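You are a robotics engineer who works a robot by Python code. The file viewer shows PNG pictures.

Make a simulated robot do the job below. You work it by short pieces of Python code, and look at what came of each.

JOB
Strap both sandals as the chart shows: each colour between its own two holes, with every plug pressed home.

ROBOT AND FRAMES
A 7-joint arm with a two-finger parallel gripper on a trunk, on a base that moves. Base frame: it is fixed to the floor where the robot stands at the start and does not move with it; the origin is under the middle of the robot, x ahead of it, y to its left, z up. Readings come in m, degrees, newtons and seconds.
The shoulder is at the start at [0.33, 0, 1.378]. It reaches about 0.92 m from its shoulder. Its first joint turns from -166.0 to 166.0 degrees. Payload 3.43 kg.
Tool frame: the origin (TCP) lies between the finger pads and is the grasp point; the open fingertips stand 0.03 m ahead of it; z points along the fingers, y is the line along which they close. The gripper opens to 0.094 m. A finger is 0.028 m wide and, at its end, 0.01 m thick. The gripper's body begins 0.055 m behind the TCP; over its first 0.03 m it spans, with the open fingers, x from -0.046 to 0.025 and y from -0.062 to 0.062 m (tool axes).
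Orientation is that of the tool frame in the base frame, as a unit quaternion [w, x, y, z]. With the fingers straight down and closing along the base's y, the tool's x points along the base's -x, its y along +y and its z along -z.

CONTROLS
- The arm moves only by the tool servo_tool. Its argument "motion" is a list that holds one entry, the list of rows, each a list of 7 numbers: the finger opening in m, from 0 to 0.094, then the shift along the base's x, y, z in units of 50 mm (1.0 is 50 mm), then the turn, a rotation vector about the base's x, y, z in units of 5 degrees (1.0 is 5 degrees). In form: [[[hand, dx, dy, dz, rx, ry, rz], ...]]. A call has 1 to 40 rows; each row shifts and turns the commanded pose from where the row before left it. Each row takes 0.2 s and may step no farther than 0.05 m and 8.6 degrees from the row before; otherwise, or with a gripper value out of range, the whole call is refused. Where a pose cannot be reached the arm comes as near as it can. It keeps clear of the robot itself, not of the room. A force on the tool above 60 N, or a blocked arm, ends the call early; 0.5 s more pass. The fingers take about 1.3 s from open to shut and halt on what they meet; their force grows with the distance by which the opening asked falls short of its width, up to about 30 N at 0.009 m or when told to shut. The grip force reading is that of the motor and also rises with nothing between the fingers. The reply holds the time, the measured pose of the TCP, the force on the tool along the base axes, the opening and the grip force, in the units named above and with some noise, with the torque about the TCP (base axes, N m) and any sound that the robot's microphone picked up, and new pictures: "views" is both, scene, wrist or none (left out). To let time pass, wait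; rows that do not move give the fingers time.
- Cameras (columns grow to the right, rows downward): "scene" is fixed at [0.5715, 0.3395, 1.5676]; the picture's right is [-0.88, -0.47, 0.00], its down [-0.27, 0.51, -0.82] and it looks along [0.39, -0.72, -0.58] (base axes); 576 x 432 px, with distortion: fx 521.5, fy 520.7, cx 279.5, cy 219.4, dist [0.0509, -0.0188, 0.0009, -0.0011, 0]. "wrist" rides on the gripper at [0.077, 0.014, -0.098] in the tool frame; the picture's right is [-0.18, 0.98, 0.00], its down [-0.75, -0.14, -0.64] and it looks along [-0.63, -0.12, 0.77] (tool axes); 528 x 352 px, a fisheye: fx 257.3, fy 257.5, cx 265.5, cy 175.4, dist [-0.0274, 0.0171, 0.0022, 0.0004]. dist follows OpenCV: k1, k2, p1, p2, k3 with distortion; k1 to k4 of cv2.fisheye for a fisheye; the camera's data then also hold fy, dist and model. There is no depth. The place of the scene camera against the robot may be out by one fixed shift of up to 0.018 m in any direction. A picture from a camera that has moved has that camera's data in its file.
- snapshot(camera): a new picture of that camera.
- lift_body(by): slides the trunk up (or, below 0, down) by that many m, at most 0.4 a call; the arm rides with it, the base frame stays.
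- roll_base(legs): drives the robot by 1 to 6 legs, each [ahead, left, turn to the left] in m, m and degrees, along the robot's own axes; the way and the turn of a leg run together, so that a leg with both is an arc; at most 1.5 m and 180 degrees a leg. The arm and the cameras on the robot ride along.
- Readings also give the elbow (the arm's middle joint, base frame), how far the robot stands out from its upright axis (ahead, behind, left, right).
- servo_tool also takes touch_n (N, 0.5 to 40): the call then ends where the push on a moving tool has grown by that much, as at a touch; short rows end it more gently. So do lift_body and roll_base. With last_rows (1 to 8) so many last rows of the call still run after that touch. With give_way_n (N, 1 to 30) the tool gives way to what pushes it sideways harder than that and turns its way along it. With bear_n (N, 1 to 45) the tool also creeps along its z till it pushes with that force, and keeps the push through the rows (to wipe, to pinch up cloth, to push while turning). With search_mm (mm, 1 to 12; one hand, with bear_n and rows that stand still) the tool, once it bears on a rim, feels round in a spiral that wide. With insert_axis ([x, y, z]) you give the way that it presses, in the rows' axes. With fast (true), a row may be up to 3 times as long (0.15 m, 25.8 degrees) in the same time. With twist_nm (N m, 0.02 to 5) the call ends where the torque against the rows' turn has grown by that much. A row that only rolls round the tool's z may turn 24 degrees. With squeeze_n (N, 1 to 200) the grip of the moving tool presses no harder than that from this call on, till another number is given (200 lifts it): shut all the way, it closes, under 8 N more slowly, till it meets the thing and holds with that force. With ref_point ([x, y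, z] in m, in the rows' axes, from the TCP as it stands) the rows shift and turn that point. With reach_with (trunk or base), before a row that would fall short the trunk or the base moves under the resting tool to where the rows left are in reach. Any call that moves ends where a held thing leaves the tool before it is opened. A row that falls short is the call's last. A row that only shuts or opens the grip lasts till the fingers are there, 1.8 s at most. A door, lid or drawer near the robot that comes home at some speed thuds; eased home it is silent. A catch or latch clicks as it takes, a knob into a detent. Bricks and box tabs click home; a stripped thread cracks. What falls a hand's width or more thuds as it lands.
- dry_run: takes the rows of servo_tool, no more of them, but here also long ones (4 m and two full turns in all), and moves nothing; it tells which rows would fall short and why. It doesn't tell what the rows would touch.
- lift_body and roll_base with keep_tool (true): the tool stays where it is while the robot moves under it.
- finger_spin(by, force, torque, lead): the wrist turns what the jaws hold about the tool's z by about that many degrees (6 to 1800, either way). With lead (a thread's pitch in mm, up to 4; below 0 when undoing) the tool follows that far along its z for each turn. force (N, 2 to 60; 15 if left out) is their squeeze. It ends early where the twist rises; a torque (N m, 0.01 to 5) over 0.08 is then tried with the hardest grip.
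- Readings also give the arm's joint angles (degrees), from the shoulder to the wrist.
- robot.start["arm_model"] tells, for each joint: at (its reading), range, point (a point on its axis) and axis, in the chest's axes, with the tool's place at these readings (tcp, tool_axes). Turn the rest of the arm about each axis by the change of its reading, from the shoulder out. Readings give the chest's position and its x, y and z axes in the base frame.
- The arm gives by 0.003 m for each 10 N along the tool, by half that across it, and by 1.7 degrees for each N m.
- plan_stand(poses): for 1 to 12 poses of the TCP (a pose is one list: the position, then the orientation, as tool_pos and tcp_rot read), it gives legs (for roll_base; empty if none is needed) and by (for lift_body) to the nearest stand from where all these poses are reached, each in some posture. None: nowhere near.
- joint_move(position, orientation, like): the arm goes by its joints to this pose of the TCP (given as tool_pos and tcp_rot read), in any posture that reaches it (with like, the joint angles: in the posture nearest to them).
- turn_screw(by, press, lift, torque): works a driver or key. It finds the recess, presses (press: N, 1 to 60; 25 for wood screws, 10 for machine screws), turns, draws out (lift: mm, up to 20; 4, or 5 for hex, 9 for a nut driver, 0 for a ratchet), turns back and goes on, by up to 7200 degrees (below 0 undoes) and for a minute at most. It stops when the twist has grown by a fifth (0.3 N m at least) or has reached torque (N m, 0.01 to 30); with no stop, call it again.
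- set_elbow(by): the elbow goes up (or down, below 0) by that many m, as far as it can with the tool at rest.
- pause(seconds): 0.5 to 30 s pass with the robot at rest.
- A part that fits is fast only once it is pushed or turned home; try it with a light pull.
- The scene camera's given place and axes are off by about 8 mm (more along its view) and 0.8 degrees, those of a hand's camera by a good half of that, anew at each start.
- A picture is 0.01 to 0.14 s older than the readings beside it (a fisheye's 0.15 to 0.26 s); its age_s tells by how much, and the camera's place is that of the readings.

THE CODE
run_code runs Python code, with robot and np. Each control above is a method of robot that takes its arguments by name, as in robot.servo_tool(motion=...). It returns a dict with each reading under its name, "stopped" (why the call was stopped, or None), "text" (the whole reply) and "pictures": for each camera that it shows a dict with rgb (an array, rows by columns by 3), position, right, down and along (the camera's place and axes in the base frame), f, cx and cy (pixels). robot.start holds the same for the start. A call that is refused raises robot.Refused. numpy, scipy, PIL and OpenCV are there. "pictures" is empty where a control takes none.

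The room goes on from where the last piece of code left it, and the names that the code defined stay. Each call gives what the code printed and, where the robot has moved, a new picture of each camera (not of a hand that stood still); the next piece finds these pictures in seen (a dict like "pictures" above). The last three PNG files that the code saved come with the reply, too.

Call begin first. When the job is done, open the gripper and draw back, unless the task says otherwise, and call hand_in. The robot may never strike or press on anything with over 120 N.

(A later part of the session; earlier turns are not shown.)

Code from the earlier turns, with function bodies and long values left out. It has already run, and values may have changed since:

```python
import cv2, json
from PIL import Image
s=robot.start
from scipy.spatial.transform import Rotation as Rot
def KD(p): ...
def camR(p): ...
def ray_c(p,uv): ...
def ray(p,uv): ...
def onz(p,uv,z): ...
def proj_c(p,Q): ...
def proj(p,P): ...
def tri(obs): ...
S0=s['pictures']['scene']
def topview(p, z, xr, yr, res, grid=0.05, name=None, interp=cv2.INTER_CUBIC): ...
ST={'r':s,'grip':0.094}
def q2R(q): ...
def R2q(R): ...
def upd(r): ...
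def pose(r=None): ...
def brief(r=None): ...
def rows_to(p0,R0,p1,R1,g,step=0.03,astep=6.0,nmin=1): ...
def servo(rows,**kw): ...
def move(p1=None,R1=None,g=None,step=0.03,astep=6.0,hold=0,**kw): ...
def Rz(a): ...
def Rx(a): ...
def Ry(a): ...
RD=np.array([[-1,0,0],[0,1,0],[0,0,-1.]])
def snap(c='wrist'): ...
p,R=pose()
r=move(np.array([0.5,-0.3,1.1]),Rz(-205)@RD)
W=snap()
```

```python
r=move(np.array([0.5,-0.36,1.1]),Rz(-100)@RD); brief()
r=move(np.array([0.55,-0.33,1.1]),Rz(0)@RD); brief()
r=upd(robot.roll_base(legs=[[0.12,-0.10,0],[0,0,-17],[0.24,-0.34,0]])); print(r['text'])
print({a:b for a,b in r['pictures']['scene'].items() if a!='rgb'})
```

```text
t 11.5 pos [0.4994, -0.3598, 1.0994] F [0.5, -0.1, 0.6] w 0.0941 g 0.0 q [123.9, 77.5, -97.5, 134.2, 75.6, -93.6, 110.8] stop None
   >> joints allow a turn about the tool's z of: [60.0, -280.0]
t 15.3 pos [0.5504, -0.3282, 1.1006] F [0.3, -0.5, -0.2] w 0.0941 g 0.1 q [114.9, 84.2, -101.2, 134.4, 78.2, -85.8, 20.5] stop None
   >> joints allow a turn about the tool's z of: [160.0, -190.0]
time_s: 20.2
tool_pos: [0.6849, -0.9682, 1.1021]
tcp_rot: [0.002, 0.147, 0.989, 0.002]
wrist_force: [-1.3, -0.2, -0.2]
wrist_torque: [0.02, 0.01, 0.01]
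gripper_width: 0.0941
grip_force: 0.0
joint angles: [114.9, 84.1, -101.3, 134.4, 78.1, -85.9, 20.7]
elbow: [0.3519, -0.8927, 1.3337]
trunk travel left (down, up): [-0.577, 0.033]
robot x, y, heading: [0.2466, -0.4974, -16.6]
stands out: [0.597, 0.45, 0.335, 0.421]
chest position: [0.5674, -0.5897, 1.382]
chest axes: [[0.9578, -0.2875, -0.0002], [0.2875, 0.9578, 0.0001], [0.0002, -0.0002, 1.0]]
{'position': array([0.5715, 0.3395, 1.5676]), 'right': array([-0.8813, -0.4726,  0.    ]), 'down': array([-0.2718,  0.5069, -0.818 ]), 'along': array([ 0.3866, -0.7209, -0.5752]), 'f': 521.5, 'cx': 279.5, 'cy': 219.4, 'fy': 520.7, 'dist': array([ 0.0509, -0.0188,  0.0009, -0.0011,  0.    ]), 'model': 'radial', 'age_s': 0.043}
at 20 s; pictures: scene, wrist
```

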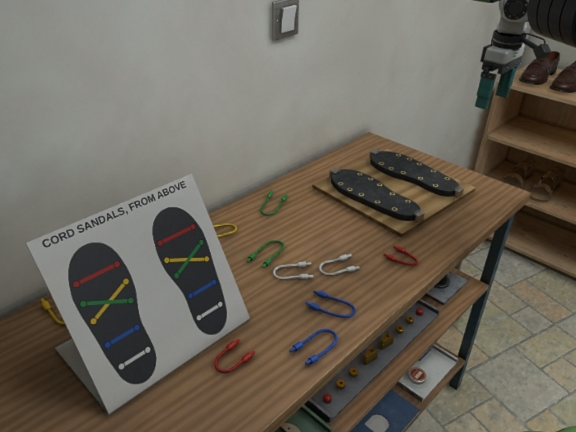

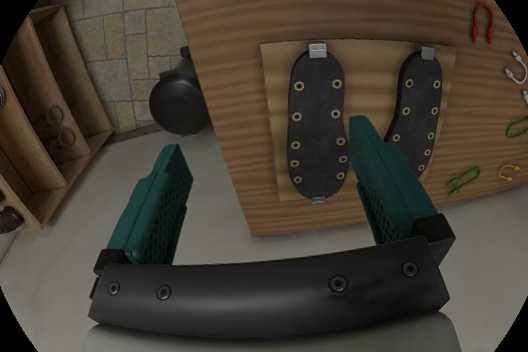

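```python
TH=-17.0
RT=Rz(TH)
def T2B(n,v,z): return RT@np.array([n,v,z],float)
def B2T(P): return np.array(P,float)@RT
def ori(yaw,pitch=0,roll=0):
    # yaw in the table frame; pitch>0: fingers point forward (away from the camera side)
    return Rz(TH+yaw)@Ry(-pitch)@Rx(roll)@RD
def shot(wait=0.5):
    r=upd(robot.pause(seconds=wait))
    rr=robot.snapshot(camera='wrist'); W=dict(rr['pictures']['wrist'])
    W['tp']=np.array(rr.get('tool_pos',r['tool_pos'])); W['tq']=rr.get('tcp_rot',r['tcp_rot']); W['tp2']=np.array(r['tool_pos']); W['tq2']=r['tcp_rot']
    W['w']=r['gripper_width']; W['q']=r['joint angles']
    return W
rr=robot.snapshot(camera='wrist'); print(rr['text'], list(rr.keys()))
CAL=[]
for (n,v,z,yaw,pit) in [(1.00,-0.58,1.03,0,0),(1.02,-0.58,0.98,0,-20),(1.06,-0.58,0.96,0,-10)]:
    r=move(T2B(n,v,z),ori(yaw,pit)); brief(); CAL.append(shot())
Image.fromarray(CAL[1]['rgb']).resize((1584,1056),Image.LANCZOS).save('a.png')
Image.fromarray(CAL[0]['rgb']).resize((1056,704),Image.LANCZOS).save('b.png')
```

```text
taken ['stopped', 'text', 'taken', 'pictures']
t 22.5 pos [0.7879, -0.8462, 1.0307] F [1.1, 0.3, 0.5] w 0.0941 g 0.1 q [97.9, 72.9, -113.2, 140.1, 61.6, -88.9, 46.1] stop None
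   >> joints allow a turn about the tool's z of: [140.0, -240.0]
t 24.3 pos [0.8046, -0.8531, 0.9788] F [-0.8, -0.5, 0.5] w 0.0941 g 0.0 q [83.2, 71.3, -112.2, 121.9, 76.2, -96.6, 44.4] stop None
   >> joints allow a turn about the tool's z of: [130.0, -220.0]
t 25.6 pos [0.8453, -0.8653, 0.9608] F [0.1, 0.5, 0.0] w 0.0941 g 0.0 q [82.0, 69.3, -112.7, 118.7, 68.0, -89.4, 42.8] stop None
   >> joints allow a turn about the tool's z of: [140.0, -220.0]
at 26 s; pictures: scene, wrist, a.png, b.png
```

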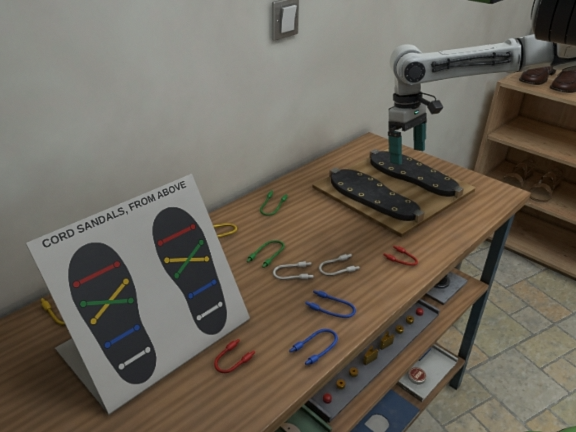

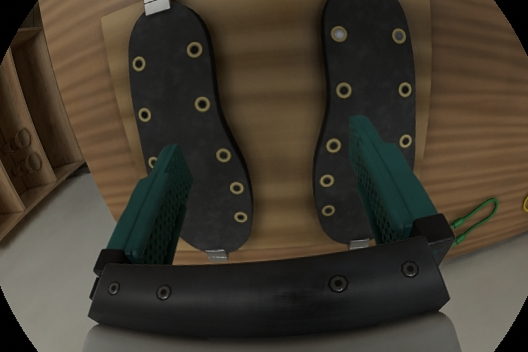

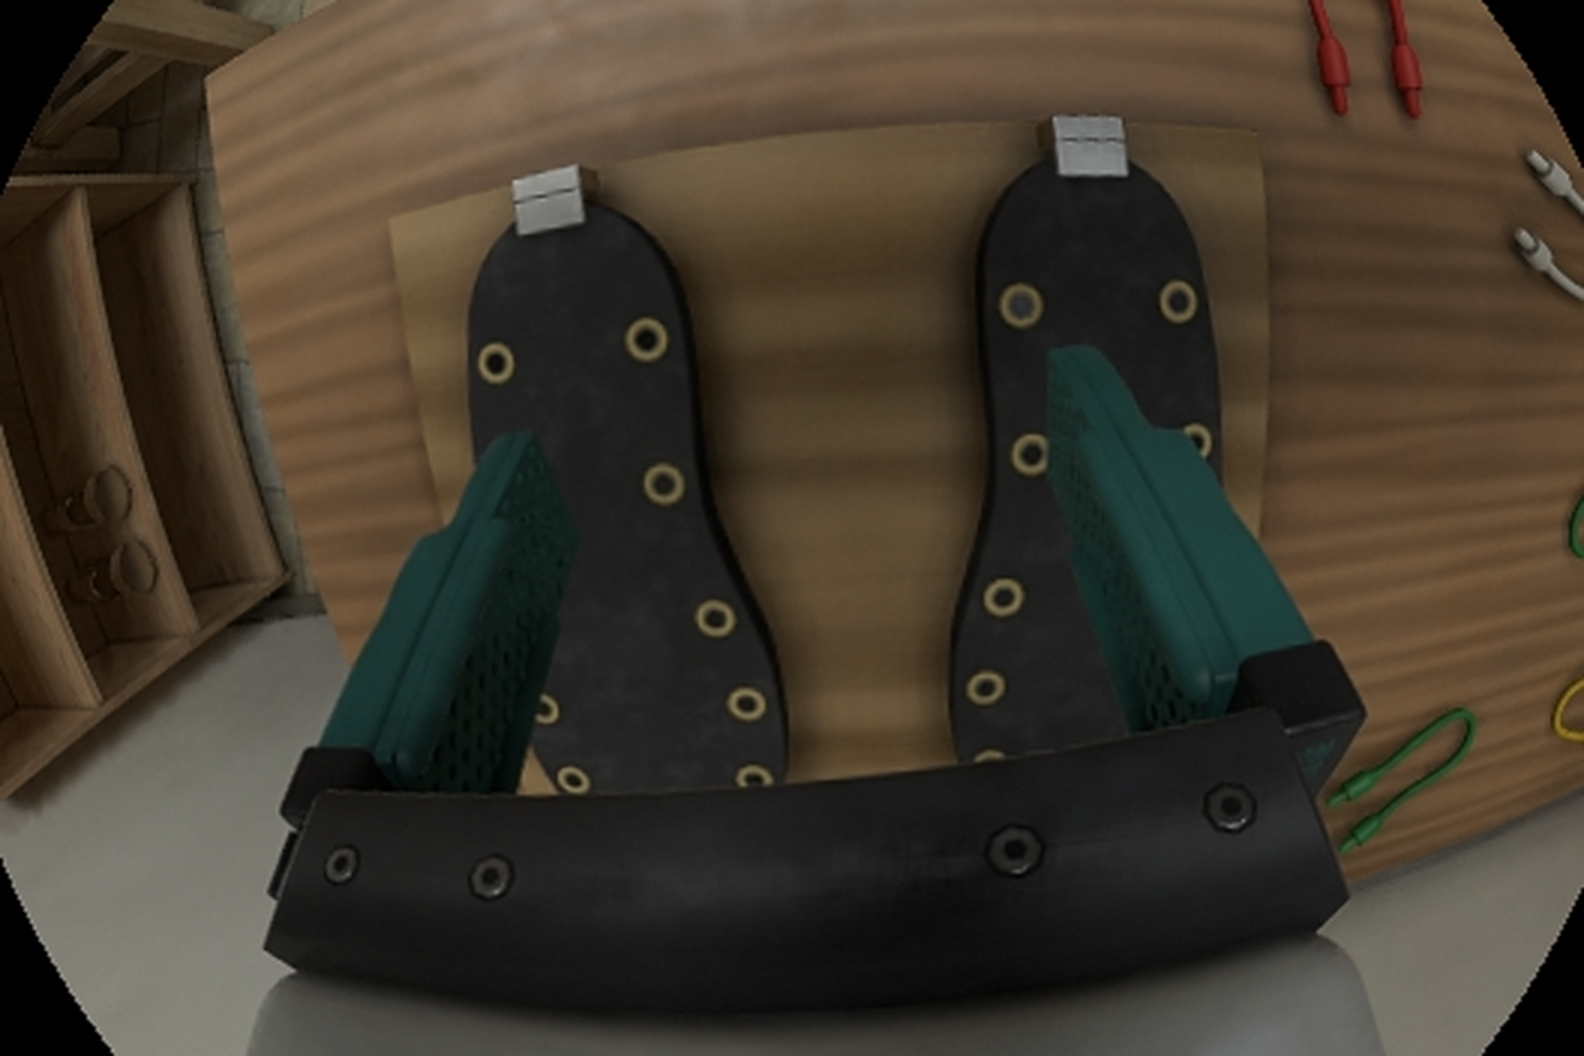

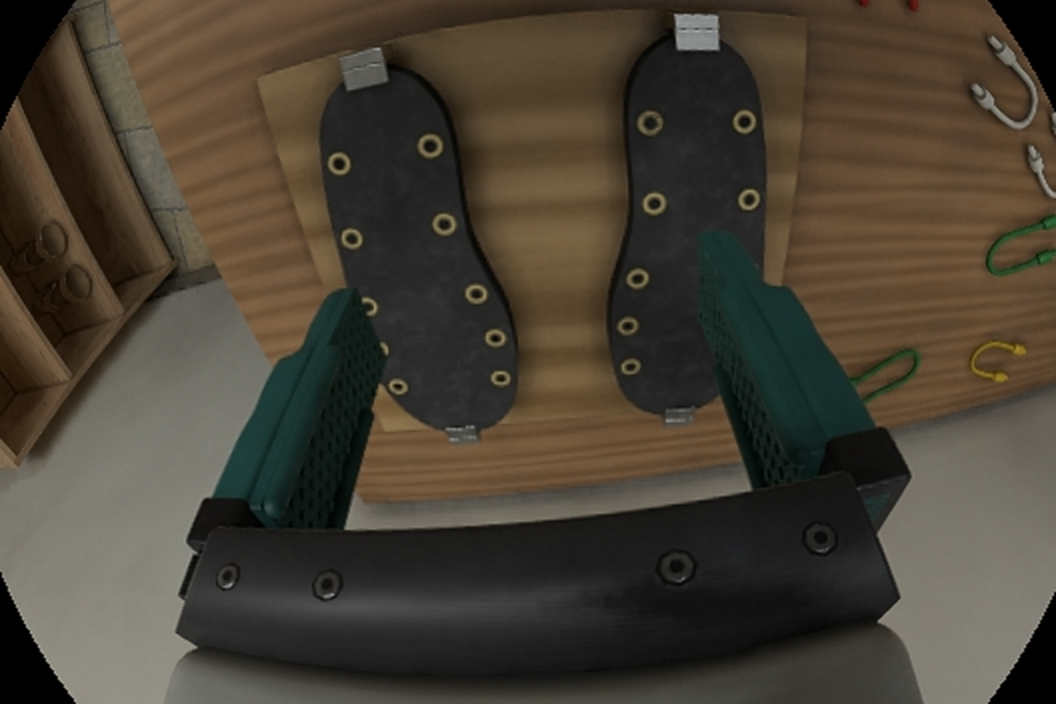

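```python
AM=s['arm_model']
AP=np.array(AM['point']);AA=np.array(AM['axis']);AA/=np.linalg.norm(AA,axis=1)[:,None]
Q0=np.radians(AM['at']);QL=np.radians(np.array(AM['range']))
TCP0=np.array(AM['tcp']);TA0=np.array(AM['tool_axes']).T
def rodr(a,t):
    K=np.array([[0,-a[2],a[1]],[a[2],0,-a[0]],[-a[1],a[0],0]]);return np.eye(3)+np.sin(t)*K+(1-np.cos(t))*K@K
def fk(q):
    R=np.eye(3);t=np.zeros(3);ps=[];ax=[]
    for i in range(7):
        ps.append(R@AP[i]+t);ax.append(R@AA[i])
        Ri=rodr(AA[i],q[i]-Q0[i]); t=t+R@(AP[i]-Ri@AP[i]); R=R@Ri
    return R@TCP0+t,R@TA0,np.array(ps),np.array(ax)
def chest(r=None):
    r=r or ST['r']; return np.array(r['chest position']),np.array(r['chest axes']).T
cp,cR=chest(); p,R,ps,ax=fk(np.radians(ST['r']['joint angles']))
print(cp+cR@p,ST['r']['tool_pos'],R2q(cR@R),ST['r']['tcp_rot'],cp+cR@ps[3],ST['r']['elbow'])
print(fk(np.zeros(7)))
for (n,v,z,yaw,pit,rol) in [(1.06,-0.50,0.97,0,-20,0),(1.06,-0.66,0.97,0,-20,0),(1.08,-0.60,0.97,-50,-15,0),(1.08,-0.62,0.97,-90,-10,0),(1.10,-0.58,0.97,-130,0,0),(1.02,-0.56,0.95,0,10,0),(1.08,-0.56,0.97,50,-15,0),(1.08,-0.56,0.97,90,-10,0),(1.05,-0.56,0.96,0,-10,25),(1.05,-0.60,0.96,0,-10,-25),(1.1,-0.58,0.97,0,-35,0)]:
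    r=move(T2B(n,v,z),ori(yaw,pit,rol)); brief(); CAL.append(shot())
def sheet(ims,nc,name,sc=1):
    h,w=ims[0].shape[:2]; nr=-(-len(ims)//nc); S=np.zeros((nr*h,nc*w,3),np.uint8)
    for i,im in enumerate(ims): S[i//nc*h:i//nc*h+h,i%nc*w:i%nc*w+w]=im
    I=Image.fromarray(S)
    if sc!=1: I=I.resize((int(nc*w*sc),int(nr*h*sc)),Image.LANCZOS)
    I.save(name)
sheet([c['rgb'] for c in CAL[2:]],3,'a.png')
```

```text
[ 0.8434 -0.8654  0.961 ] [0.8446, -0.8661, 0.9601] [-0.09124673409485862, 0.14729485702696227, 0.9847843549811834, 0.013342893041742772] [-0.09, 0.147, 0.985, 0.014] [ 0.5481 -0.9317  1.2365] [0.547, -0.9305, 1.2358]
(array([ 0.0001, -0.0646, -0.9047]), array([[-1.    ,  0.    ,  0.0002],
       [ 0.    ,  1.    , -0.0003],
       [-0.0002, -0.0003, -1.    ]]), array([[-0.0001,  0.0001,  0.1002],
       [-0.0001,  0.0001,  0.0002],
       [-0.    ,  0.0001, -0.1111],
       [ 0.0375,  0.0001, -0.3708],
       [-0.    ,  0.0001, -0.476 ],
       [ 0.    , -0.0645, -0.6997],
       [ 0.0001, -0.0646, -0.7697]]), array([[ 0.0001, -0.0001, -1.    ],
       [-0.0001, -1.    ,  0.0001],
       [ 0.0001, -0.0001, -1.    ],
       [ 0.    , -1.    ,  0.0002],
       [ 0.0001, -0.0002, -1.    ],
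       [-0.    , -1.    ,  0.0002],
       [ 0.0002, -0.0003, -1.    ]]))
t 27.0 pos [0.8663, -0.7855, 0.9689] F [-0.2, -0.5, -0.7] w 0.0941 g 0.1 q [71.1, 66.6, -109.4, 119.2, 76.0, -98.0, 54.3] stop None
   >> joints allow a turn about the tool's z of: [120.0, -220.0]
t 29.1 pos [0.8229, -0.9398, 0.9707] F [-1.1, 0.2, -0.3] w 0.0941 g 0.1 q [80.4, 72.4, -108.5, 105.2, 78.1, -95.2, 29.9] stop None
   >> joints allow a turn about the tool's z of: [150.0, -200.0]
t 31.9 pos [0.8569, -0.8914, 0.9685] F [-0.8, 0.8, -0.1] w 0.0941 g 0.1 q [84.9, 64.1, -102.8, 111.2, 75.9, -90.9, 79.7] stop None
   >> joints allow a turn about the tool's z of: [100.0, -250.0]
t 34.2 pos [0.8521, -0.9093, 0.971] F [0.6, 0.0, -1.0] w 0.0941 g 0.1 q [92.3, 58.2, -101.1, 115.2, 66.0, -90.0, 115.6] stop None
   >> joints allow a turn about the tool's z of: [70.0, -300.0]
t 36.5 pos [0.8822, -0.8771, 0.9706] F [0.3, -0.5, 0.6] w 0.0941 g 0.0 q [85.7, 51.6, -100.8, 118.2, 51.2, -99.8, 163.4] stop None
   >> joints allow a turn about the tool's z of: [20.0, -360.0]
t 41.9 pos [0.8113, -0.8316, 0.9515] F [0.2, -0.1, 0.2] w 0.0941 g 0.1 q [90.2, 79.6, -134.8, 133.7, 39.8, -62.5, 60.1] stop None
   >> joints allow a turn about the tool's z of: [180.0, -250.0]
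t 44.8 pos [0.8687, -0.8483, 0.9704] F [0.2, -0.1, -0.8] w 0.0941 g 0.1 q [62.4, 96.5, -128.8, 124.1, 75.8, -68.9, 13.6] stop None
   >> joints allow a turn about the tool's z of: [180.0, -190.0]
t 47.1 pos [0.8683, -0.8534, 0.9691] F [0.7, -0.7, -0.3] w 0.0941 g 0.0 q [66.4, 97.3, -132.1, 128.5, 62.5, -62.5, -20.4] stop None
   >> joints allow a turn about the tool's z of: [230.0, -160.0]
t 51.3 pos [0.8428, -0.8426, 0.9596] F [-1.1, -0.9, 0.0] w 0.0941 g 0.0 q [80.0, 88.6, -119.3, 116.3, 104.3, -59.0, 28.1] stop None
   >> joints allow a turn about the tool's z of: [170.0, -200.0]
t 54.2 pos [0.8285, -0.8817, 0.9607] F [-0.1, -0.2, -0.8] w 0.0941 g 0.1 q [62.5, 96.8, -135.4, 127.5, 64.7, -77.5, 69.2] stop None
   >> joints allow a turn about the tool's z of: [120.0, -240.0]
t 56.3 pos [0.8818, -0.8764, 0.9696] F [-0.2, 0.6, -0.4] w 0.0941 g 0.1 q [56.9, 88.3, -118.8, 96.0, 107.1, -89.5, 35.2] stop None
   >> joints allow a turn about the tool's z of: [150.0, -210.0]
at 57 s; pictures: scene, wrist, a.png
```

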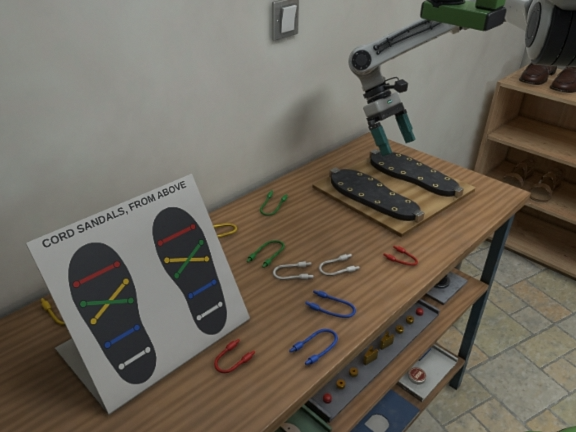

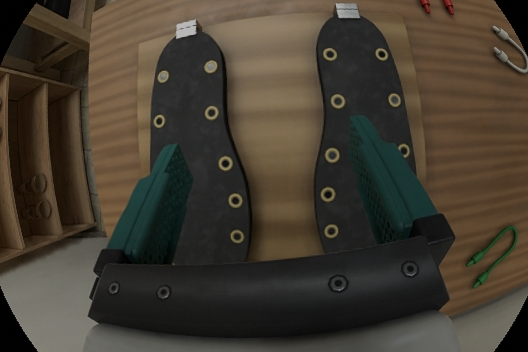

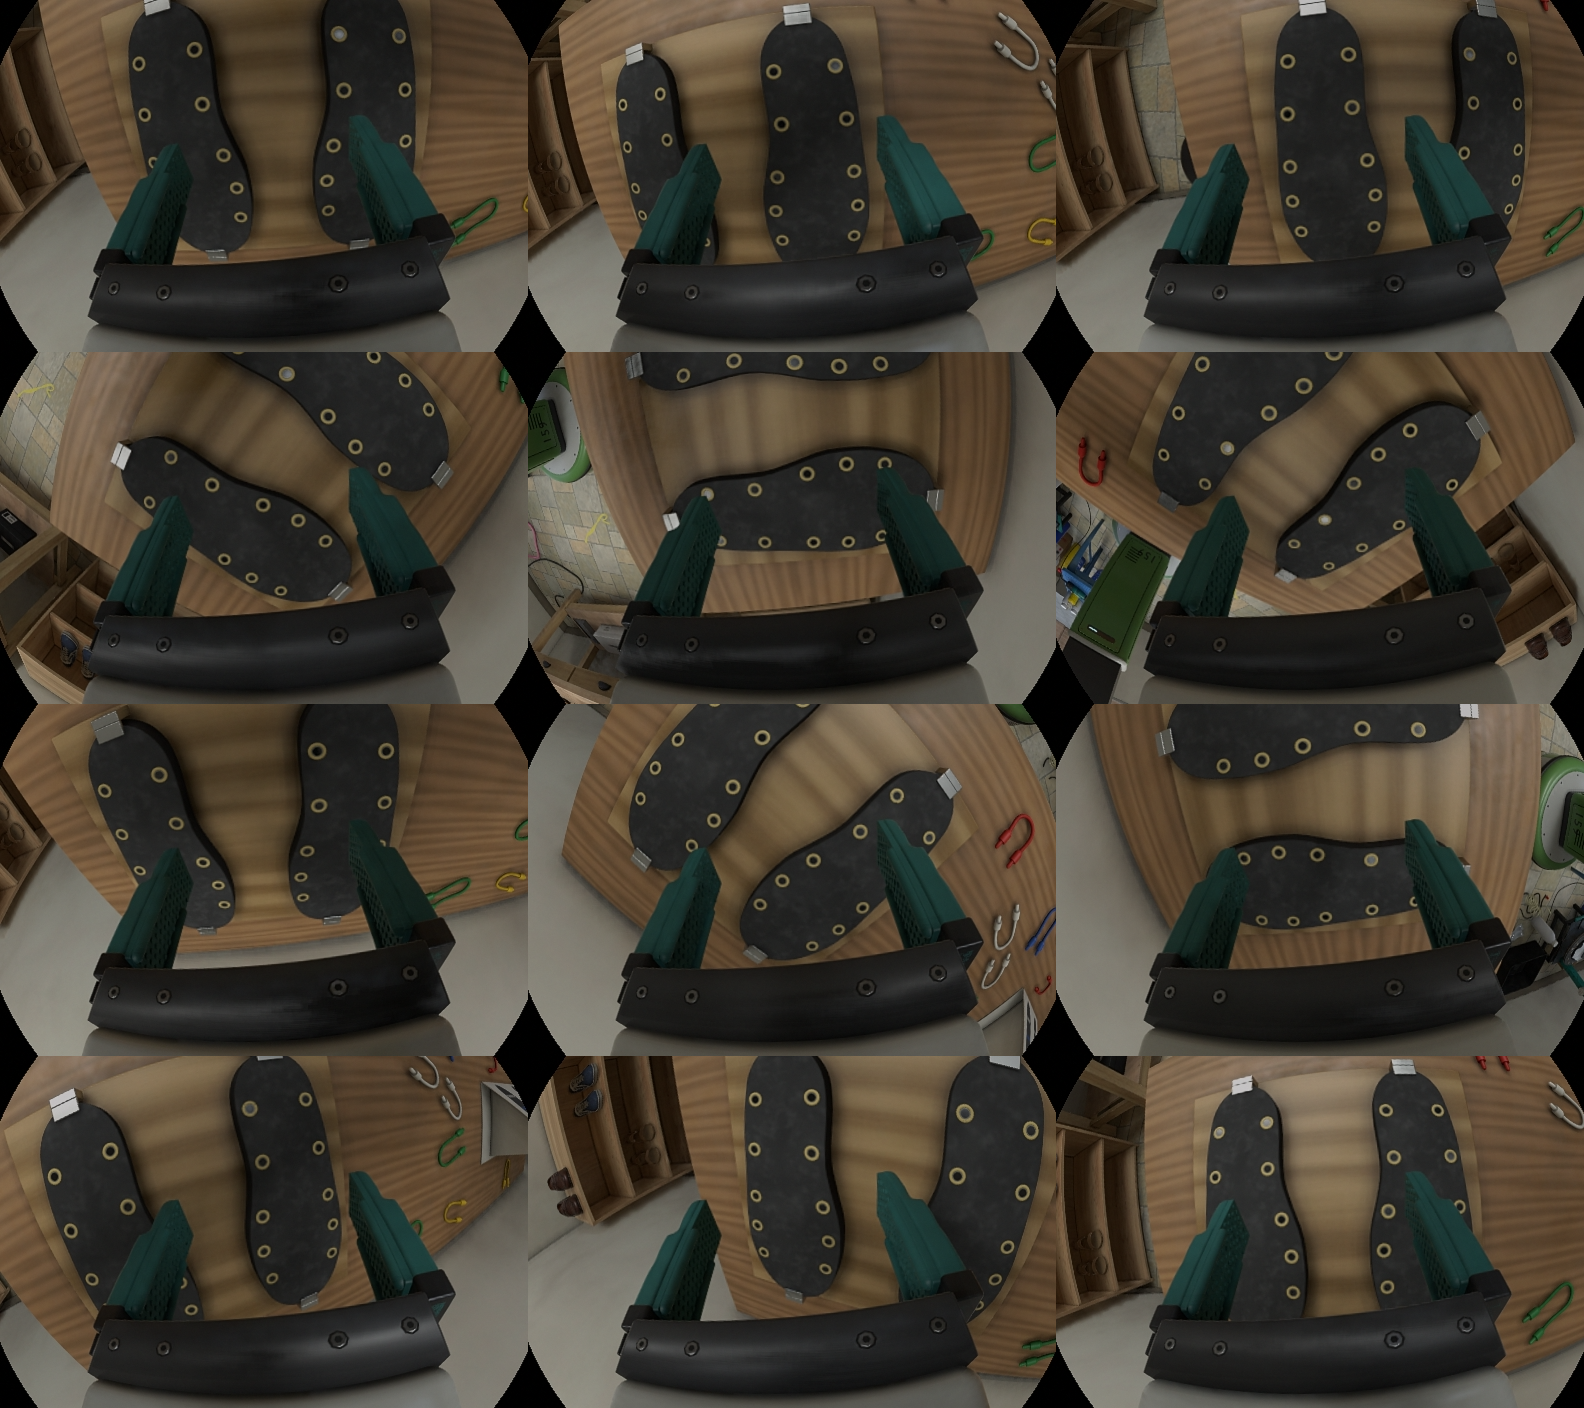

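```python
for W in CAL:
    R=q2R(W['tq2']); t=R.T@(W['position']-W['tp2']); Rc=R.T@camR(W)
    print(t,np.degrees(Rot.from_matrix(Rc).as_rotvec()),W['age_s'])
print(tri([(CAL[3],(773-528,71)),(CAL[4],(1469-1056,54)),(CAL[2],(339,34))]))
def topT(p,z,nr,vr,res,grid=0.05,name=None):
    xs=np.arange(nr[1],nr[0],-res); ys=np.arange(vr[1],vr[0],-res)
    X,Y=np.meshgrid(xs,ys,indexing='ij')
    uv=proj(p,np.stack([X.ravel(),Y.ravel(),np.full(X.size,z)],1)@RT.T).astype(np.float32)
    im=np.ascontiguousarray(cv2.remap(p['rgb'],uv[:,0].reshape(X.shape),uv[:,1].reshape(X.shape),cv2.INTER_CUBIC))
    if grid:
        for gx in np.arange(np.ceil(nr[0]/grid)*grid,nr[1],grid):
            r=int(round((nr[1]-gx)/res)); cv2.putText(im,'%.3f'%gx,(0,r),0,0.45,(255,255,0),1)
            for gy in np.arange(np.ceil(vr[0]/grid)*grid,vr[1],grid):
                c=int(round((vr[1]-gy)/res)); cv2.drawMarker(im,(c,r),(0,255,255),cv2.MARKER_CROSS,7,1)
        for gy in np.arange(np.ceil(vr[0]/grid)*grid,vr[1],grid):
            c=int(round((vr[1]-gy)/res)); cv2.putText(im,'%.2f'%gy,(c-20,12),0,0.45,(255,255,0),1)
    if name: Image.fromarray(im).save(name)
    return im
L3=[(773,71),(781,124),(777,177),(776,211),(783,240),(835,65),(846,118),(856,171),(858,205),(854,236)]
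R4=[(1287,61),(1287,114),(1290,167),(1292,201),(1301,232),(1348,54),(1352,107),(1367,160),(1375,194),(1373,226)]
zs=tri([(CAL[3],(773-528,71)),(CAL[4],(1469-1056,54)),(CAL[2],(339,34))])[0][2]
HL=onz(CAL[3],np.array(L3)-[528,0],zs); HR=onz(CAL[4],np.array(R4)-[1056,0],zs)
H0=np.r_[HL,HR]; print(B2T(H0))
```

```text
[ 0.0757  0.0135 -0.0957] [-28.9198 -34.8195  96.0573] 0.195
[ 0.0774  0.0142 -0.0971] [-28.8725 -34.9978  96.0923] 0.211
[ 0.076   0.015  -0.0983] [-28.842  -35.0121  96.0378] 0.21
[ 0.0767  0.0126 -0.0976] [-29.0261 -34.9502  95.9604] 0.192
[ 0.0751  0.0131 -0.0992] [-29.0831 -34.9725  96.0531] 0.191
[ 0.0778  0.0162 -0.099 ] [-28.8835 -35.0116  95.9178] 0.205
[ 0.0772  0.0139 -0.0982] [-28.9876 -34.8474  96.1109] 0.187
[ 0.0773  0.0141 -0.0979] [-28.9727 -35.0045  96.237 ] 0.185
[ 0.0765  0.015  -0.0965] [-29.1301 -35.024   95.9784] 0.198
[ 0.0766  0.0119 -0.0973] [-28.8065 -35.031   95.9571] 0.196
[ 0.0764  0.0129 -0.0988] [-28.9616 -34.8899  96.0151] 0.194
[ 0.0761  0.0145 -0.0983] [-28.9665 -34.9922  95.9897] 0.208
[ 0.0761  0.0141 -0.0981] [-29.0153 -34.8898  96.0711] 0.206
[ 0.0748  0.015  -0.0992] [-29.1513 -34.7908  96.1481] 0.204
(array([ 0.809 , -0.786 ,  0.8601]), [0.0014, 0.002, 0.0011])
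[[ 1.0021 -0.5157  0.8601]
 [ 1.0503 -0.5174  0.8601]
 [ 1.0994 -0.5307  0.8601]
 [ 1.1352 -0.539   0.8601]
 [ 1.1712 -0.5389  0.8601]
 [ 1.0058 -0.4618  0.8601]
 [ 1.0538 -0.4594  0.8601]
 [ 1.1046 -0.4559  0.8601]
 [ 1.1407 -0.4567  0.8601]
 [ 1.1773 -0.4632  0.8601]
 [ 0.9935 -0.6865  0.8601]
 [ 1.0412 -0.6957  0.8601]
 [ 1.0912 -0.7034  0.8601]
 [ 1.1265 -0.7092  0.8601]
 [ 1.1638 -0.7079  0.8601]
 [ 0.9972 -0.6326  0.8601]
 [ 1.0449 -0.6371  0.8601]
 [ 1.0957 -0.6304  0.8601]
 [ 1.1313 -0.6265  0.8601]
 [ 1.1675 -0.6318  0.8601]]
at 57 s; pictures: none, as the robot has not moved
```

```python
for i in range(6):
    r=upd(robot.pause(seconds=0.5)); W=snap()
    print(r['tool_pos'],r['tcp_rot'],W['position'],W['along'],r['joint angles'],r['chest position'],r['wrist_force'])
```

```text
[0.8814, -0.8766, 0.9694] [-0.298, 0.139, 0.943, 0.043] [ 0.8817 -0.8608  1.0936] [ 0.0397 -0.1353 -0.9901] [56.9, 88.4, -118.8, 96.1, 106.9, -89.4, 35.3] [0.5661, -0.5901, 1.3474] [0.4, 0.1, 0.7]
[0.8814, -0.8766, 0.9694] [-0.298, 0.14, 0.943, 0.044] [ 0.8817 -0.8608  1.0936] [ 0.0397 -0.1353 -0.99  ] [56.9, 88.4, -118.8, 96.1, 106.9, -89.4, 35.3] [0.5661, -0.5901, 1.3474] [0.5, -0.4, -0.4]
[0.8814, -0.8766, 0.9694] [-0.298, 0.14, 0.943, 0.044] [ 0.8817 -0.8608  1.0936] [ 0.0397 -0.1353 -0.9901] [56.9, 88.4, -118.8, 96.1, 106.9, -89.4, 35.3] [0.5661, -0.5901, 1.3474] [1.0, -0.4, 0.0]
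[0.8814, -0.8766, 0.9694] [-0.298, 0.14, 0.943, 0.044] [ 0.8817 -0.8608  1.0936] [ 0.0397 -0.1353 -0.9901] [56.9, 88.4, -118.8, 96.1, 106.9, -89.4, 35.3] [0.5661, -0.5901, 1.3474] [0.0, 0.6, 0.2]
[0.8814, -0.8766, 0.9694] [-0.298, 0.14, 0.943, 0.044] [ 0.8817 -0.8608  1.0936] [ 0.0397 -0.1353 -0.9901] [56.9, 88.4, -118.8, 96.1, 106.9, -89.4, 35.3] [0.5661, -0.5901, 1.3474] [-0.5, -1.2, -0.6]
[0.8814, -0.8766, 0.9694] [-0.298, 0.14, 0.943, 0.044] [ 0.8817 -0.8608  1.0936] [ 0.0397 -0.1353 -0.9901] [56.9, 88.4, -118.8, 96.1, 106.9, -89.4, 35.3] [0.5661, -0.5901, 1.3474] [0.4, -0.4, 0.3]
at 60 s; pictures: scene, wrist
```

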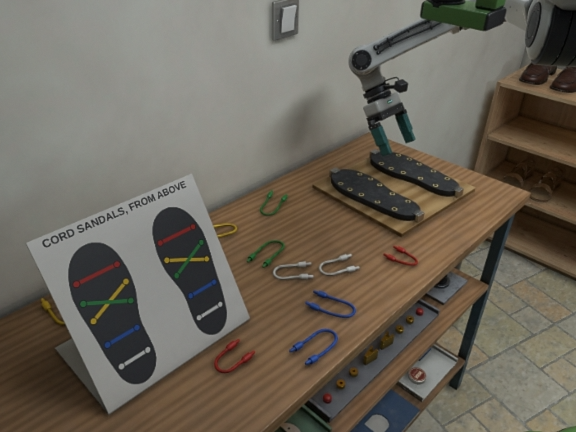

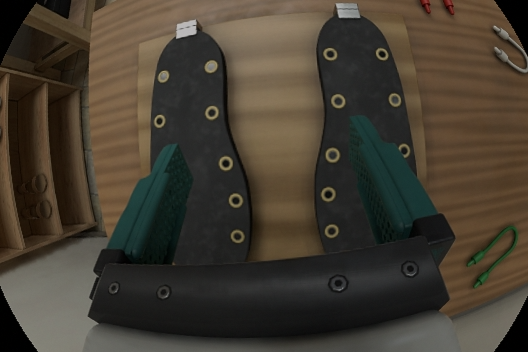

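```python
from scipy.optimize import least_squares
from scipy import ndimage as ndi
# gripper mask (open fingers)
GM=np.zeros((352,528),np.uint8)
for poly in [[(165,142),(180,140),(197,180),(178,268),(90,268),(92,248),(104,244),(134,178),(148,170)],[(345,112),(368,112),(388,138),(402,140),(426,210),(448,210),(460,240),(440,262),(370,250),(346,160)],[(85,262),(260,260),(430,232),(528,240),(528,352),(0,352),(0,290)]]:
    cv2.fillPoly(GM,[np.array(poly,np.int32)],1)
def patch(p,P,half,res,ax=None,ay=None):
    g=np.arange(-half,half+1e-9,res)
    ax=np.array([1.,0,0]) if ax is None else ax; ay=np.array([0,1.,0]) if ay is None else ay
    A,B=np.meshgrid(g,g,indexing='ij')
    Q=P+A.ravel()[:,None]*ax+B.ravel()[:,None]*ay
    uv=proj(p,Q).astype(np.float32); u=uv[:,0].reshape(A.shape);v=uv[:,1].reshape(A.shape)
    return cv2.remap(p['rgb'],u,v,cv2.INTER_CUBIC),u,v,g
def ringT(res,ri=0.0036,ro=0.0066,half=0.0082):
    g=np.arange(-half,half+1e-9,res);A,B=np.meshgrid(g,g);r=np.hypot(A,B)
    return ndi.gaussian_filter(((r>ri)&(r<ro)).astype(np.float32),0.0006/res)
def find_ring(p,P,search=0.006,mask=GM,res=0.0002):
    im,u,v,g=patch(p,P,0.0082+search,res)
    f=im.astype(np.float32); y=(f[...,0]+f[...,1])/2-0.8*f[...,2]
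    T=ringT(res); m=cv2.matchTemplate(y,T,cv2.TM_CCOEFF_NORMED)
    i,j=np.unravel_index(m.argmax(),m.shape)
    if min(i,j)<1 or i>=m.shape[0]-1 or j>=m.shape[1]-1: return None
    di=0.5*(m[i-1,j]-m[i+1,j])/(m[i-1,j]-2*m[i,j]+m[i+1,j]); dj=0.5*(m[i,j-1]-m[i,j+1])/(m[i,j-1]-2*m[i,j]+m[i,j+1])
    c=(m.shape[0]-1)/2
    Q=P+np.array([(i+di-c)*res,(j+dj-c)*res,0])
    a=np.linspace(0,6.28,16); rim=proj(p,Q+0.0075*np.c_[np.cos(a),np.sin(a),0*a])
    if rim[:,0].min()<2 or rim[:,0].max()>525 or rim[:,1].min()<2 or rim[:,1].max()>349: return None
    if mask is not None and mask[rim[:,1].astype(int),rim[:,0].astype(int)].any(): return None
    return Q,proj(p,Q)[0],float(m[i,j])
CX=np.zeros(6)
def corr(W,x=None):
    x=CX if x is None else x
    R=camR(W); R2=R@Rot.from_rotvec(x[3:]).as_matrix()
    V=dict(W); V['position']=np.array(W['position'])+R@x[:3]; V['right'],V['down'],V['along']=R2.T
    return V
def detect(views,H,search):
    obs=[]
    for k,W in enumerate(views):
        V=corr(W)
        for h in range(len(H)):
            o=find_ring(V,H[h],search)
            if o and o[2]>0.75: obs.append((k,h,o[1][0],o[1][1],o[2]))
    return np.array(obs)
def BA(views,obs,H,x0):
    def f(z):
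        Hh=z[6:].reshape(-1,3); out=[]
        for k,W in enumerate(views):
            o=obs[obs[:,0]==k]
            if len(o): out.append((proj(corr(W,z[:6]),Hh[o[:,1].astype(int)])-o[:,2:4]).ravel())
        return np.concatenate(out)
    so=least_squares(f,np.r_[x0,H.ravel()],loss='soft_l1',f_scale=0.5,x_scale=0.001)
    return so.x[:6],so.x[6:].reshape(-1,3),so.fun.reshape(-1,2)
obs=detect(CAL,H0,0.009); print(len(obs),obs[:,4].mean())
CX,H1,res=BA(CAL,obs,H0,CX); print(CX,np.sqrt((res**2).mean()))
obs=detect(CAL,H1,0.003); print(len(obs),obs[:,4].mean())
CX,H1,res=BA(CAL,obs,H1,CX); print(CX,np.sqrt((res**2).mean()))
for k in range(len(CAL)): print(k,(obs[:,0]==k).sum(),res[obs[:,0]==k].mean(0),res[obs[:,0]==k].std(0))
print(B2T(H1))
topT(corr(CAL[3]),H1[:,2].mean(),(0.98,1.08),(-0.55,-0.43),0.0001,0.01,'a.png');
```

```text
180 0.9482856409417258
[-0.0002 -0.0065  0.0048  0.0054  0.0076 -0.011 ] 0.5938248151864199
194 0.9456380700942167
[-0.     -0.0067  0.0048  0.0056  0.0066 -0.0109] 0.6088854789918791
0 14 [ 0.5298 -0.1252] [0.2769 0.259 ]
1 9 [0.8077 0.8718] [0.073  0.1145]
2 14 [-0.269  -0.3234] [0.0954 0.0522]
3 15 [0.6216 0.0812] [0.3761 0.1299]
4 16 [-0.1055 -0.713 ] [0.23   0.1308]
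5 15 [-0.1557  1.0338] [0.1605 0.1219]
6 9 [0.9673 0.0479] [0.195  0.1555]
7 15 [-0.3392 -0.5402] [0.3237 0.3129]
8 15 [-0.6604  0.2401] [0.1837 0.0943]
9 14 [ 1.4039 -0.0524] [0.3422 0.2187]
10 12 [-0.0958  0.006 ] [0.2183 0.153 ]
11 16 [-0.2619 -0.0248] [0.1383 0.1751]
12 16 [0.0623 0.9092] [0.2999 0.1515]
13 14 [-0.5307 -0.7502] [0.1954 0.2691]
[[ 0.9967 -0.5141  0.8523]
 [ 1.0449 -0.5151  0.8522]
 [ 1.0944 -0.5281  0.852 ]
 [ 1.1299 -0.5365  0.8523]
 [ 1.1659 -0.5362  0.8525]
 [ 0.9997 -0.4599  0.8523]
 [ 1.0481 -0.4566  0.8524]
 [ 1.0983 -0.4553  0.8526]
 [ 1.1345 -0.4538  0.8525]
 [ 1.1699 -0.46    0.8531]
 [ 0.9873 -0.6856  0.8516]
 [ 1.0351 -0.6941  0.8519]
 [ 1.0848 -0.7016  0.8517]
 [ 1.1206 -0.7068  0.8515]
 [ 1.1567 -0.7048  0.8528]
 [ 0.9902 -0.6315  0.8519]
 [ 1.0382 -0.6357  0.8519]
 [ 1.0889 -0.6284  0.8517]
 [ 1.1253 -0.6241  0.8517]
 [ 1.1614 -0.6281  0.8518]]
at 60 s; pictures: a.png
```

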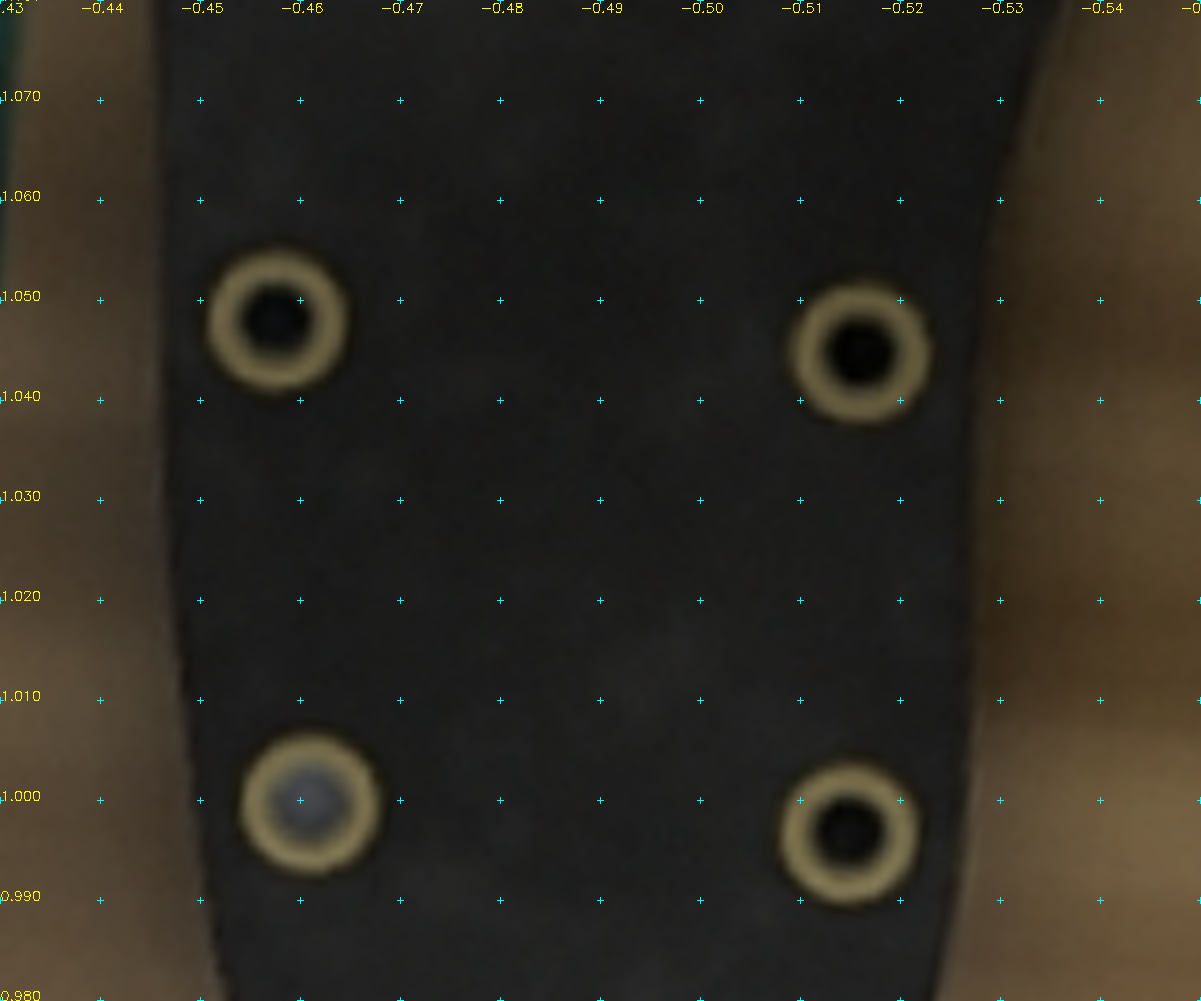

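```python
MT=np.mean([q2R(W['tq2']).T@(W['position']-W['tp2']) for W in CAL],0)
MR=Rot.from_matrix([q2R(W['tq2']).T@camR(W) for W in CAL]).mean().as_matrix()
print(MT)
def setpose(W,t,R):
    V=dict(W); V['position']=np.array(t); V['right'],V['down'],V['along']=R.T; return V
def fullBA(views,obs,H,x0):
    nv=len(views)
    base=[corr(W,x0) for W in views]; Rb=[camR(b) for b in base]
    def f(z,ret=False):
        Hh=np.c_[z[6:46].reshape(-1,2),np.full(20,z[46])]; P=z[47:].reshape(nv,6); out=[];pr=[]
        for k,W in enumerate(views):
            t=base[k]['position']+P[k,:3]; R=Rot.from_rotvec(P[k,3:]).as_matrix()@Rb[k]
            o=obs[obs[:,0]==k]
            out.append(((proj_c(W,(Hh[o[:,1].astype(int)]-t)@R)-o[:,2:4])/0.1).ravel())
            Rn=R@Rot.from_rotvec(z[3:6]).as_matrix().T; tn=t-Rn@z[:3]
            Rt=Rn@MR.T; tt=tn-Rt@MT
            e=np.r_[(tn-W['position'])/0.0005,Rot.from_matrix(Rn@camR(W).T).as_rotvec()/0.001,(tt-W['tp2'])/0.0005,Rot.from_matrix(Rt@q2R(W['tq2']).T).as_rotvec()/0.001]
            pr.append(e)
        if ret: return Hh,np.concatenate(out)*0.1,np.array(pr)
        return np.concatenate(out+pr)
    so=least_squares(f,np.r_[x0,H[:,:2].ravel(),H[:,2].mean(),np.zeros(nv*6)],loss='soft_l1',f_scale=2,x_scale=0.001,max_nfev=30)
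    cov=np.linalg.inv(so.jac.T@so.jac); print('sd',np.sqrt(np.diag(cov))[[0,1,2,3,4,5,6,7,46]])
    return so.x[:6],f(so.x,True)
CX,(H2,res,pr)=fullBA(CAL,obs,H1,CX)
print(CX,res.std()); print(pr*[.5,.5,.5,1,1,1,.5,.5,.5,1,1,1]); print((pr*[.5,.5,.5,1,1,1,.5,.5,.5,1,1,1]).std(0)); print(B2T(H2))
```

```text
[ 0.0764  0.014  -0.098 ]
sd [0.0002 0.0003 0.0006 0.0004 0.0007 0.0011 0.0002 0.0003 0.0005]
[ 0.0004 -0.0067  0.0045  0.0056  0.0036 -0.0081] 0.045934336806739744
[[-0.6785  0.8727  0.7674 -0.1976 -1.1403 -0.4073 -0.1599  0.328  -1.5583  1.1499  0.4109  0.0258]
 [ 0.7739  0.1272  0.0945  0.9063 -0.7418  1.304  -0.3649  0.6526 -0.3364 -0.392   0.3672  0.5382]
 [-0.6725 -0.5166 -0.2069  0.8151 -0.156  -0.3893 -0.1074  0.2227  0.0511 -0.8922  1.2565 -0.5429]
 [ 0.5033  0.6007  0.4105 -0.5383  0.9368 -0.6752 -0.2369 -0.668   0.2011 -0.3326  0.1111  0.6739]
 [-0.9207  0.5441 -0.8108 -0.0545  0.7093 -0.1795  0.5336 -0.7775 -0.0529  0.2165 -0.994  -0.5518]
 [-0.7167 -1.4075 -0.1096  0.0066 -1.168  -0.1235  0.8969  0.3656  1.239  -0.4698  0.6407  1.8851]
 [ 0.204  -0.6264  0.3775 -0.2351  0.442  -0.5662  0.3654  0.2048  0.7364  0.1639 -1.1732 -1.2882]
 [-0.7407  0.2063  0.0425  0.8214 -0.6403  1.9872  0.038   0.7277 -0.0909  0.0938 -0.5812 -1.4122]
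 [-0.1357 -1.0355  0.3123 -0.1355  0.2178  0.187   0.589  -0.0772 -0.8955 -0.7546 -2.3869  1.1109]
 [-0.9125  1.1486  0.302   0.4377  0.7695 -0.2131 -0.0608 -1.0525 -0.3096 -2.4288  0.1143  1.1116]
 [-0.3875  0.0807 -0.7946  0.0688 -0.4026  0.0318  0.6515 -0.1315 -0.0116 -0.4411  0.1751  0.7443]
 [-0.006  -0.2809 -0.4334  0.3574  0.0946 -1.8007  0.4748 -0.2256  0.0989 -0.5858 -0.2976 -1.2988]
 [ 0.2711 -0.1969 -0.2587 -1.2254 -0.3663  0.6859  0.6958 -0.132  -0.1647 -0.1468 -0.6272  0.4477]
 [-1.192  -0.0808  0.4266 -0.3672  0.9801  0.5894  1.0348  0.5771  0.5423  2.3366 -0.3208 -2.0009]]
[0.579  0.6875 0.4535 0.5667 0.7129 0.8831 0.4354 0.5259 0.6481 1.0258 0.8682 1.1162]
[[ 0.9967 -0.5142  0.8527]
 [ 1.0447 -0.5155  0.8527]
 [ 1.094  -0.5286  0.8527]
 [ 1.1296 -0.5371  0.8527]
 [ 1.1657 -0.5372  0.8527]
 [ 0.9999 -0.4603  0.8527]
 [ 1.0482 -0.4572  0.8527]
 [ 1.0983 -0.4556  0.8527]
 [ 1.1345 -0.4547  0.8527]
 [ 1.1703 -0.4606  0.8527]
 [ 0.9866 -0.6852  0.8527]
 [ 1.0341 -0.694   0.8527]
 [ 1.0837 -0.7015  0.8527]
 [ 1.1194 -0.7067  0.8527]
 [ 1.1556 -0.7051  0.8527]
 [ 0.9898 -0.6314  0.8527]
 [ 1.0375 -0.6357  0.8527]
 [ 1.088  -0.6286  0.8527]
 [ 1.1243 -0.6245  0.8527]
 [ 1.1601 -0.6287  0.8527]]
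at 60 s; pictures: none, as the robot has not moved
```

```python
HOLES=H2.copy(); ZS=HOLES[0,2]
CT=MT+MR@CX[:3]; CR=MR@Rot.from_rotvec(CX[3:]).as_matrix(); print(CT,CR)
def fuse(W):
    V=corr(W); Rc=camR(V); Rt1=Rc@CR.T; Rt2=q2R(W['tq2'])
    Rt=Rot.from_matrix([Rt1,Rt2]).mean(weights=[2,1]).as_matrix()
    tt=((V['position']-Rt@CT)+W['tp2'])/2
    V=setpose(W,tt+Rt@CT,Rt@CR); V['tool']=tt; V['toolR']=Rt
    return V
def look(wait=0.5): return fuse(shot(wait))
VW=[]
for (n,v,z,yaw,pit) in [(0.97,-0.36,0.95,0,-20),(0.93,-0.36,0.89,0,-10),(0.93,-0.34,0.89,60,0)]:
    r=move(T2B(n,v,z),ori(yaw,pit)); brief(); VW.append(look())
sheet([v['rgb'] for v in VW],2,'a.png',1.5)
topT(VW[1],0.835,(0.84,0.97),(-0.42,-0.29),0.000125,0.01,'b.png');
```

```text
[ 0.0785  0.0148 -0.0902] [[-0.1759 -0.7583 -0.6278]
 [ 0.9844 -0.1337 -0.1143]
 [ 0.0027 -0.6381  0.77  ]]
t 62.1 pos [0.821, -0.6274, 0.952] F [0.1, 0.7, -1.2] w 0.0941 g 0.1 q [52.4, 81.7, -125.6, 137.0, 78.2, -73.3, 86.4] stop None
   >> joints allow a turn about the tool's z of: [90.0, -260.0]
t 63.6 pos [0.7858, -0.6174, 0.8885] F [0.2, 0.9, -0.1] w 0.0941 g 0.1 q [56.2, 73.0, -142.4, 137.9, 47.7, -72.1, 95.7] stop None
   >> joints allow a turn about the tool's z of: [120.0, -270.0]
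t 66.6 pos [0.7901, -0.5961, 0.8901] F [-0.7, -0.1, 0.2] w 0.0941 g 0.0 q [56.1, 68.9, -146.9, 140.1, 31.6, -76.9, 43.3] stop None
   >> joints allow a turn about the tool's z of: [160.0, -210.0]
at 67 s; pictures: scene, wrist, a.png, b.png
```

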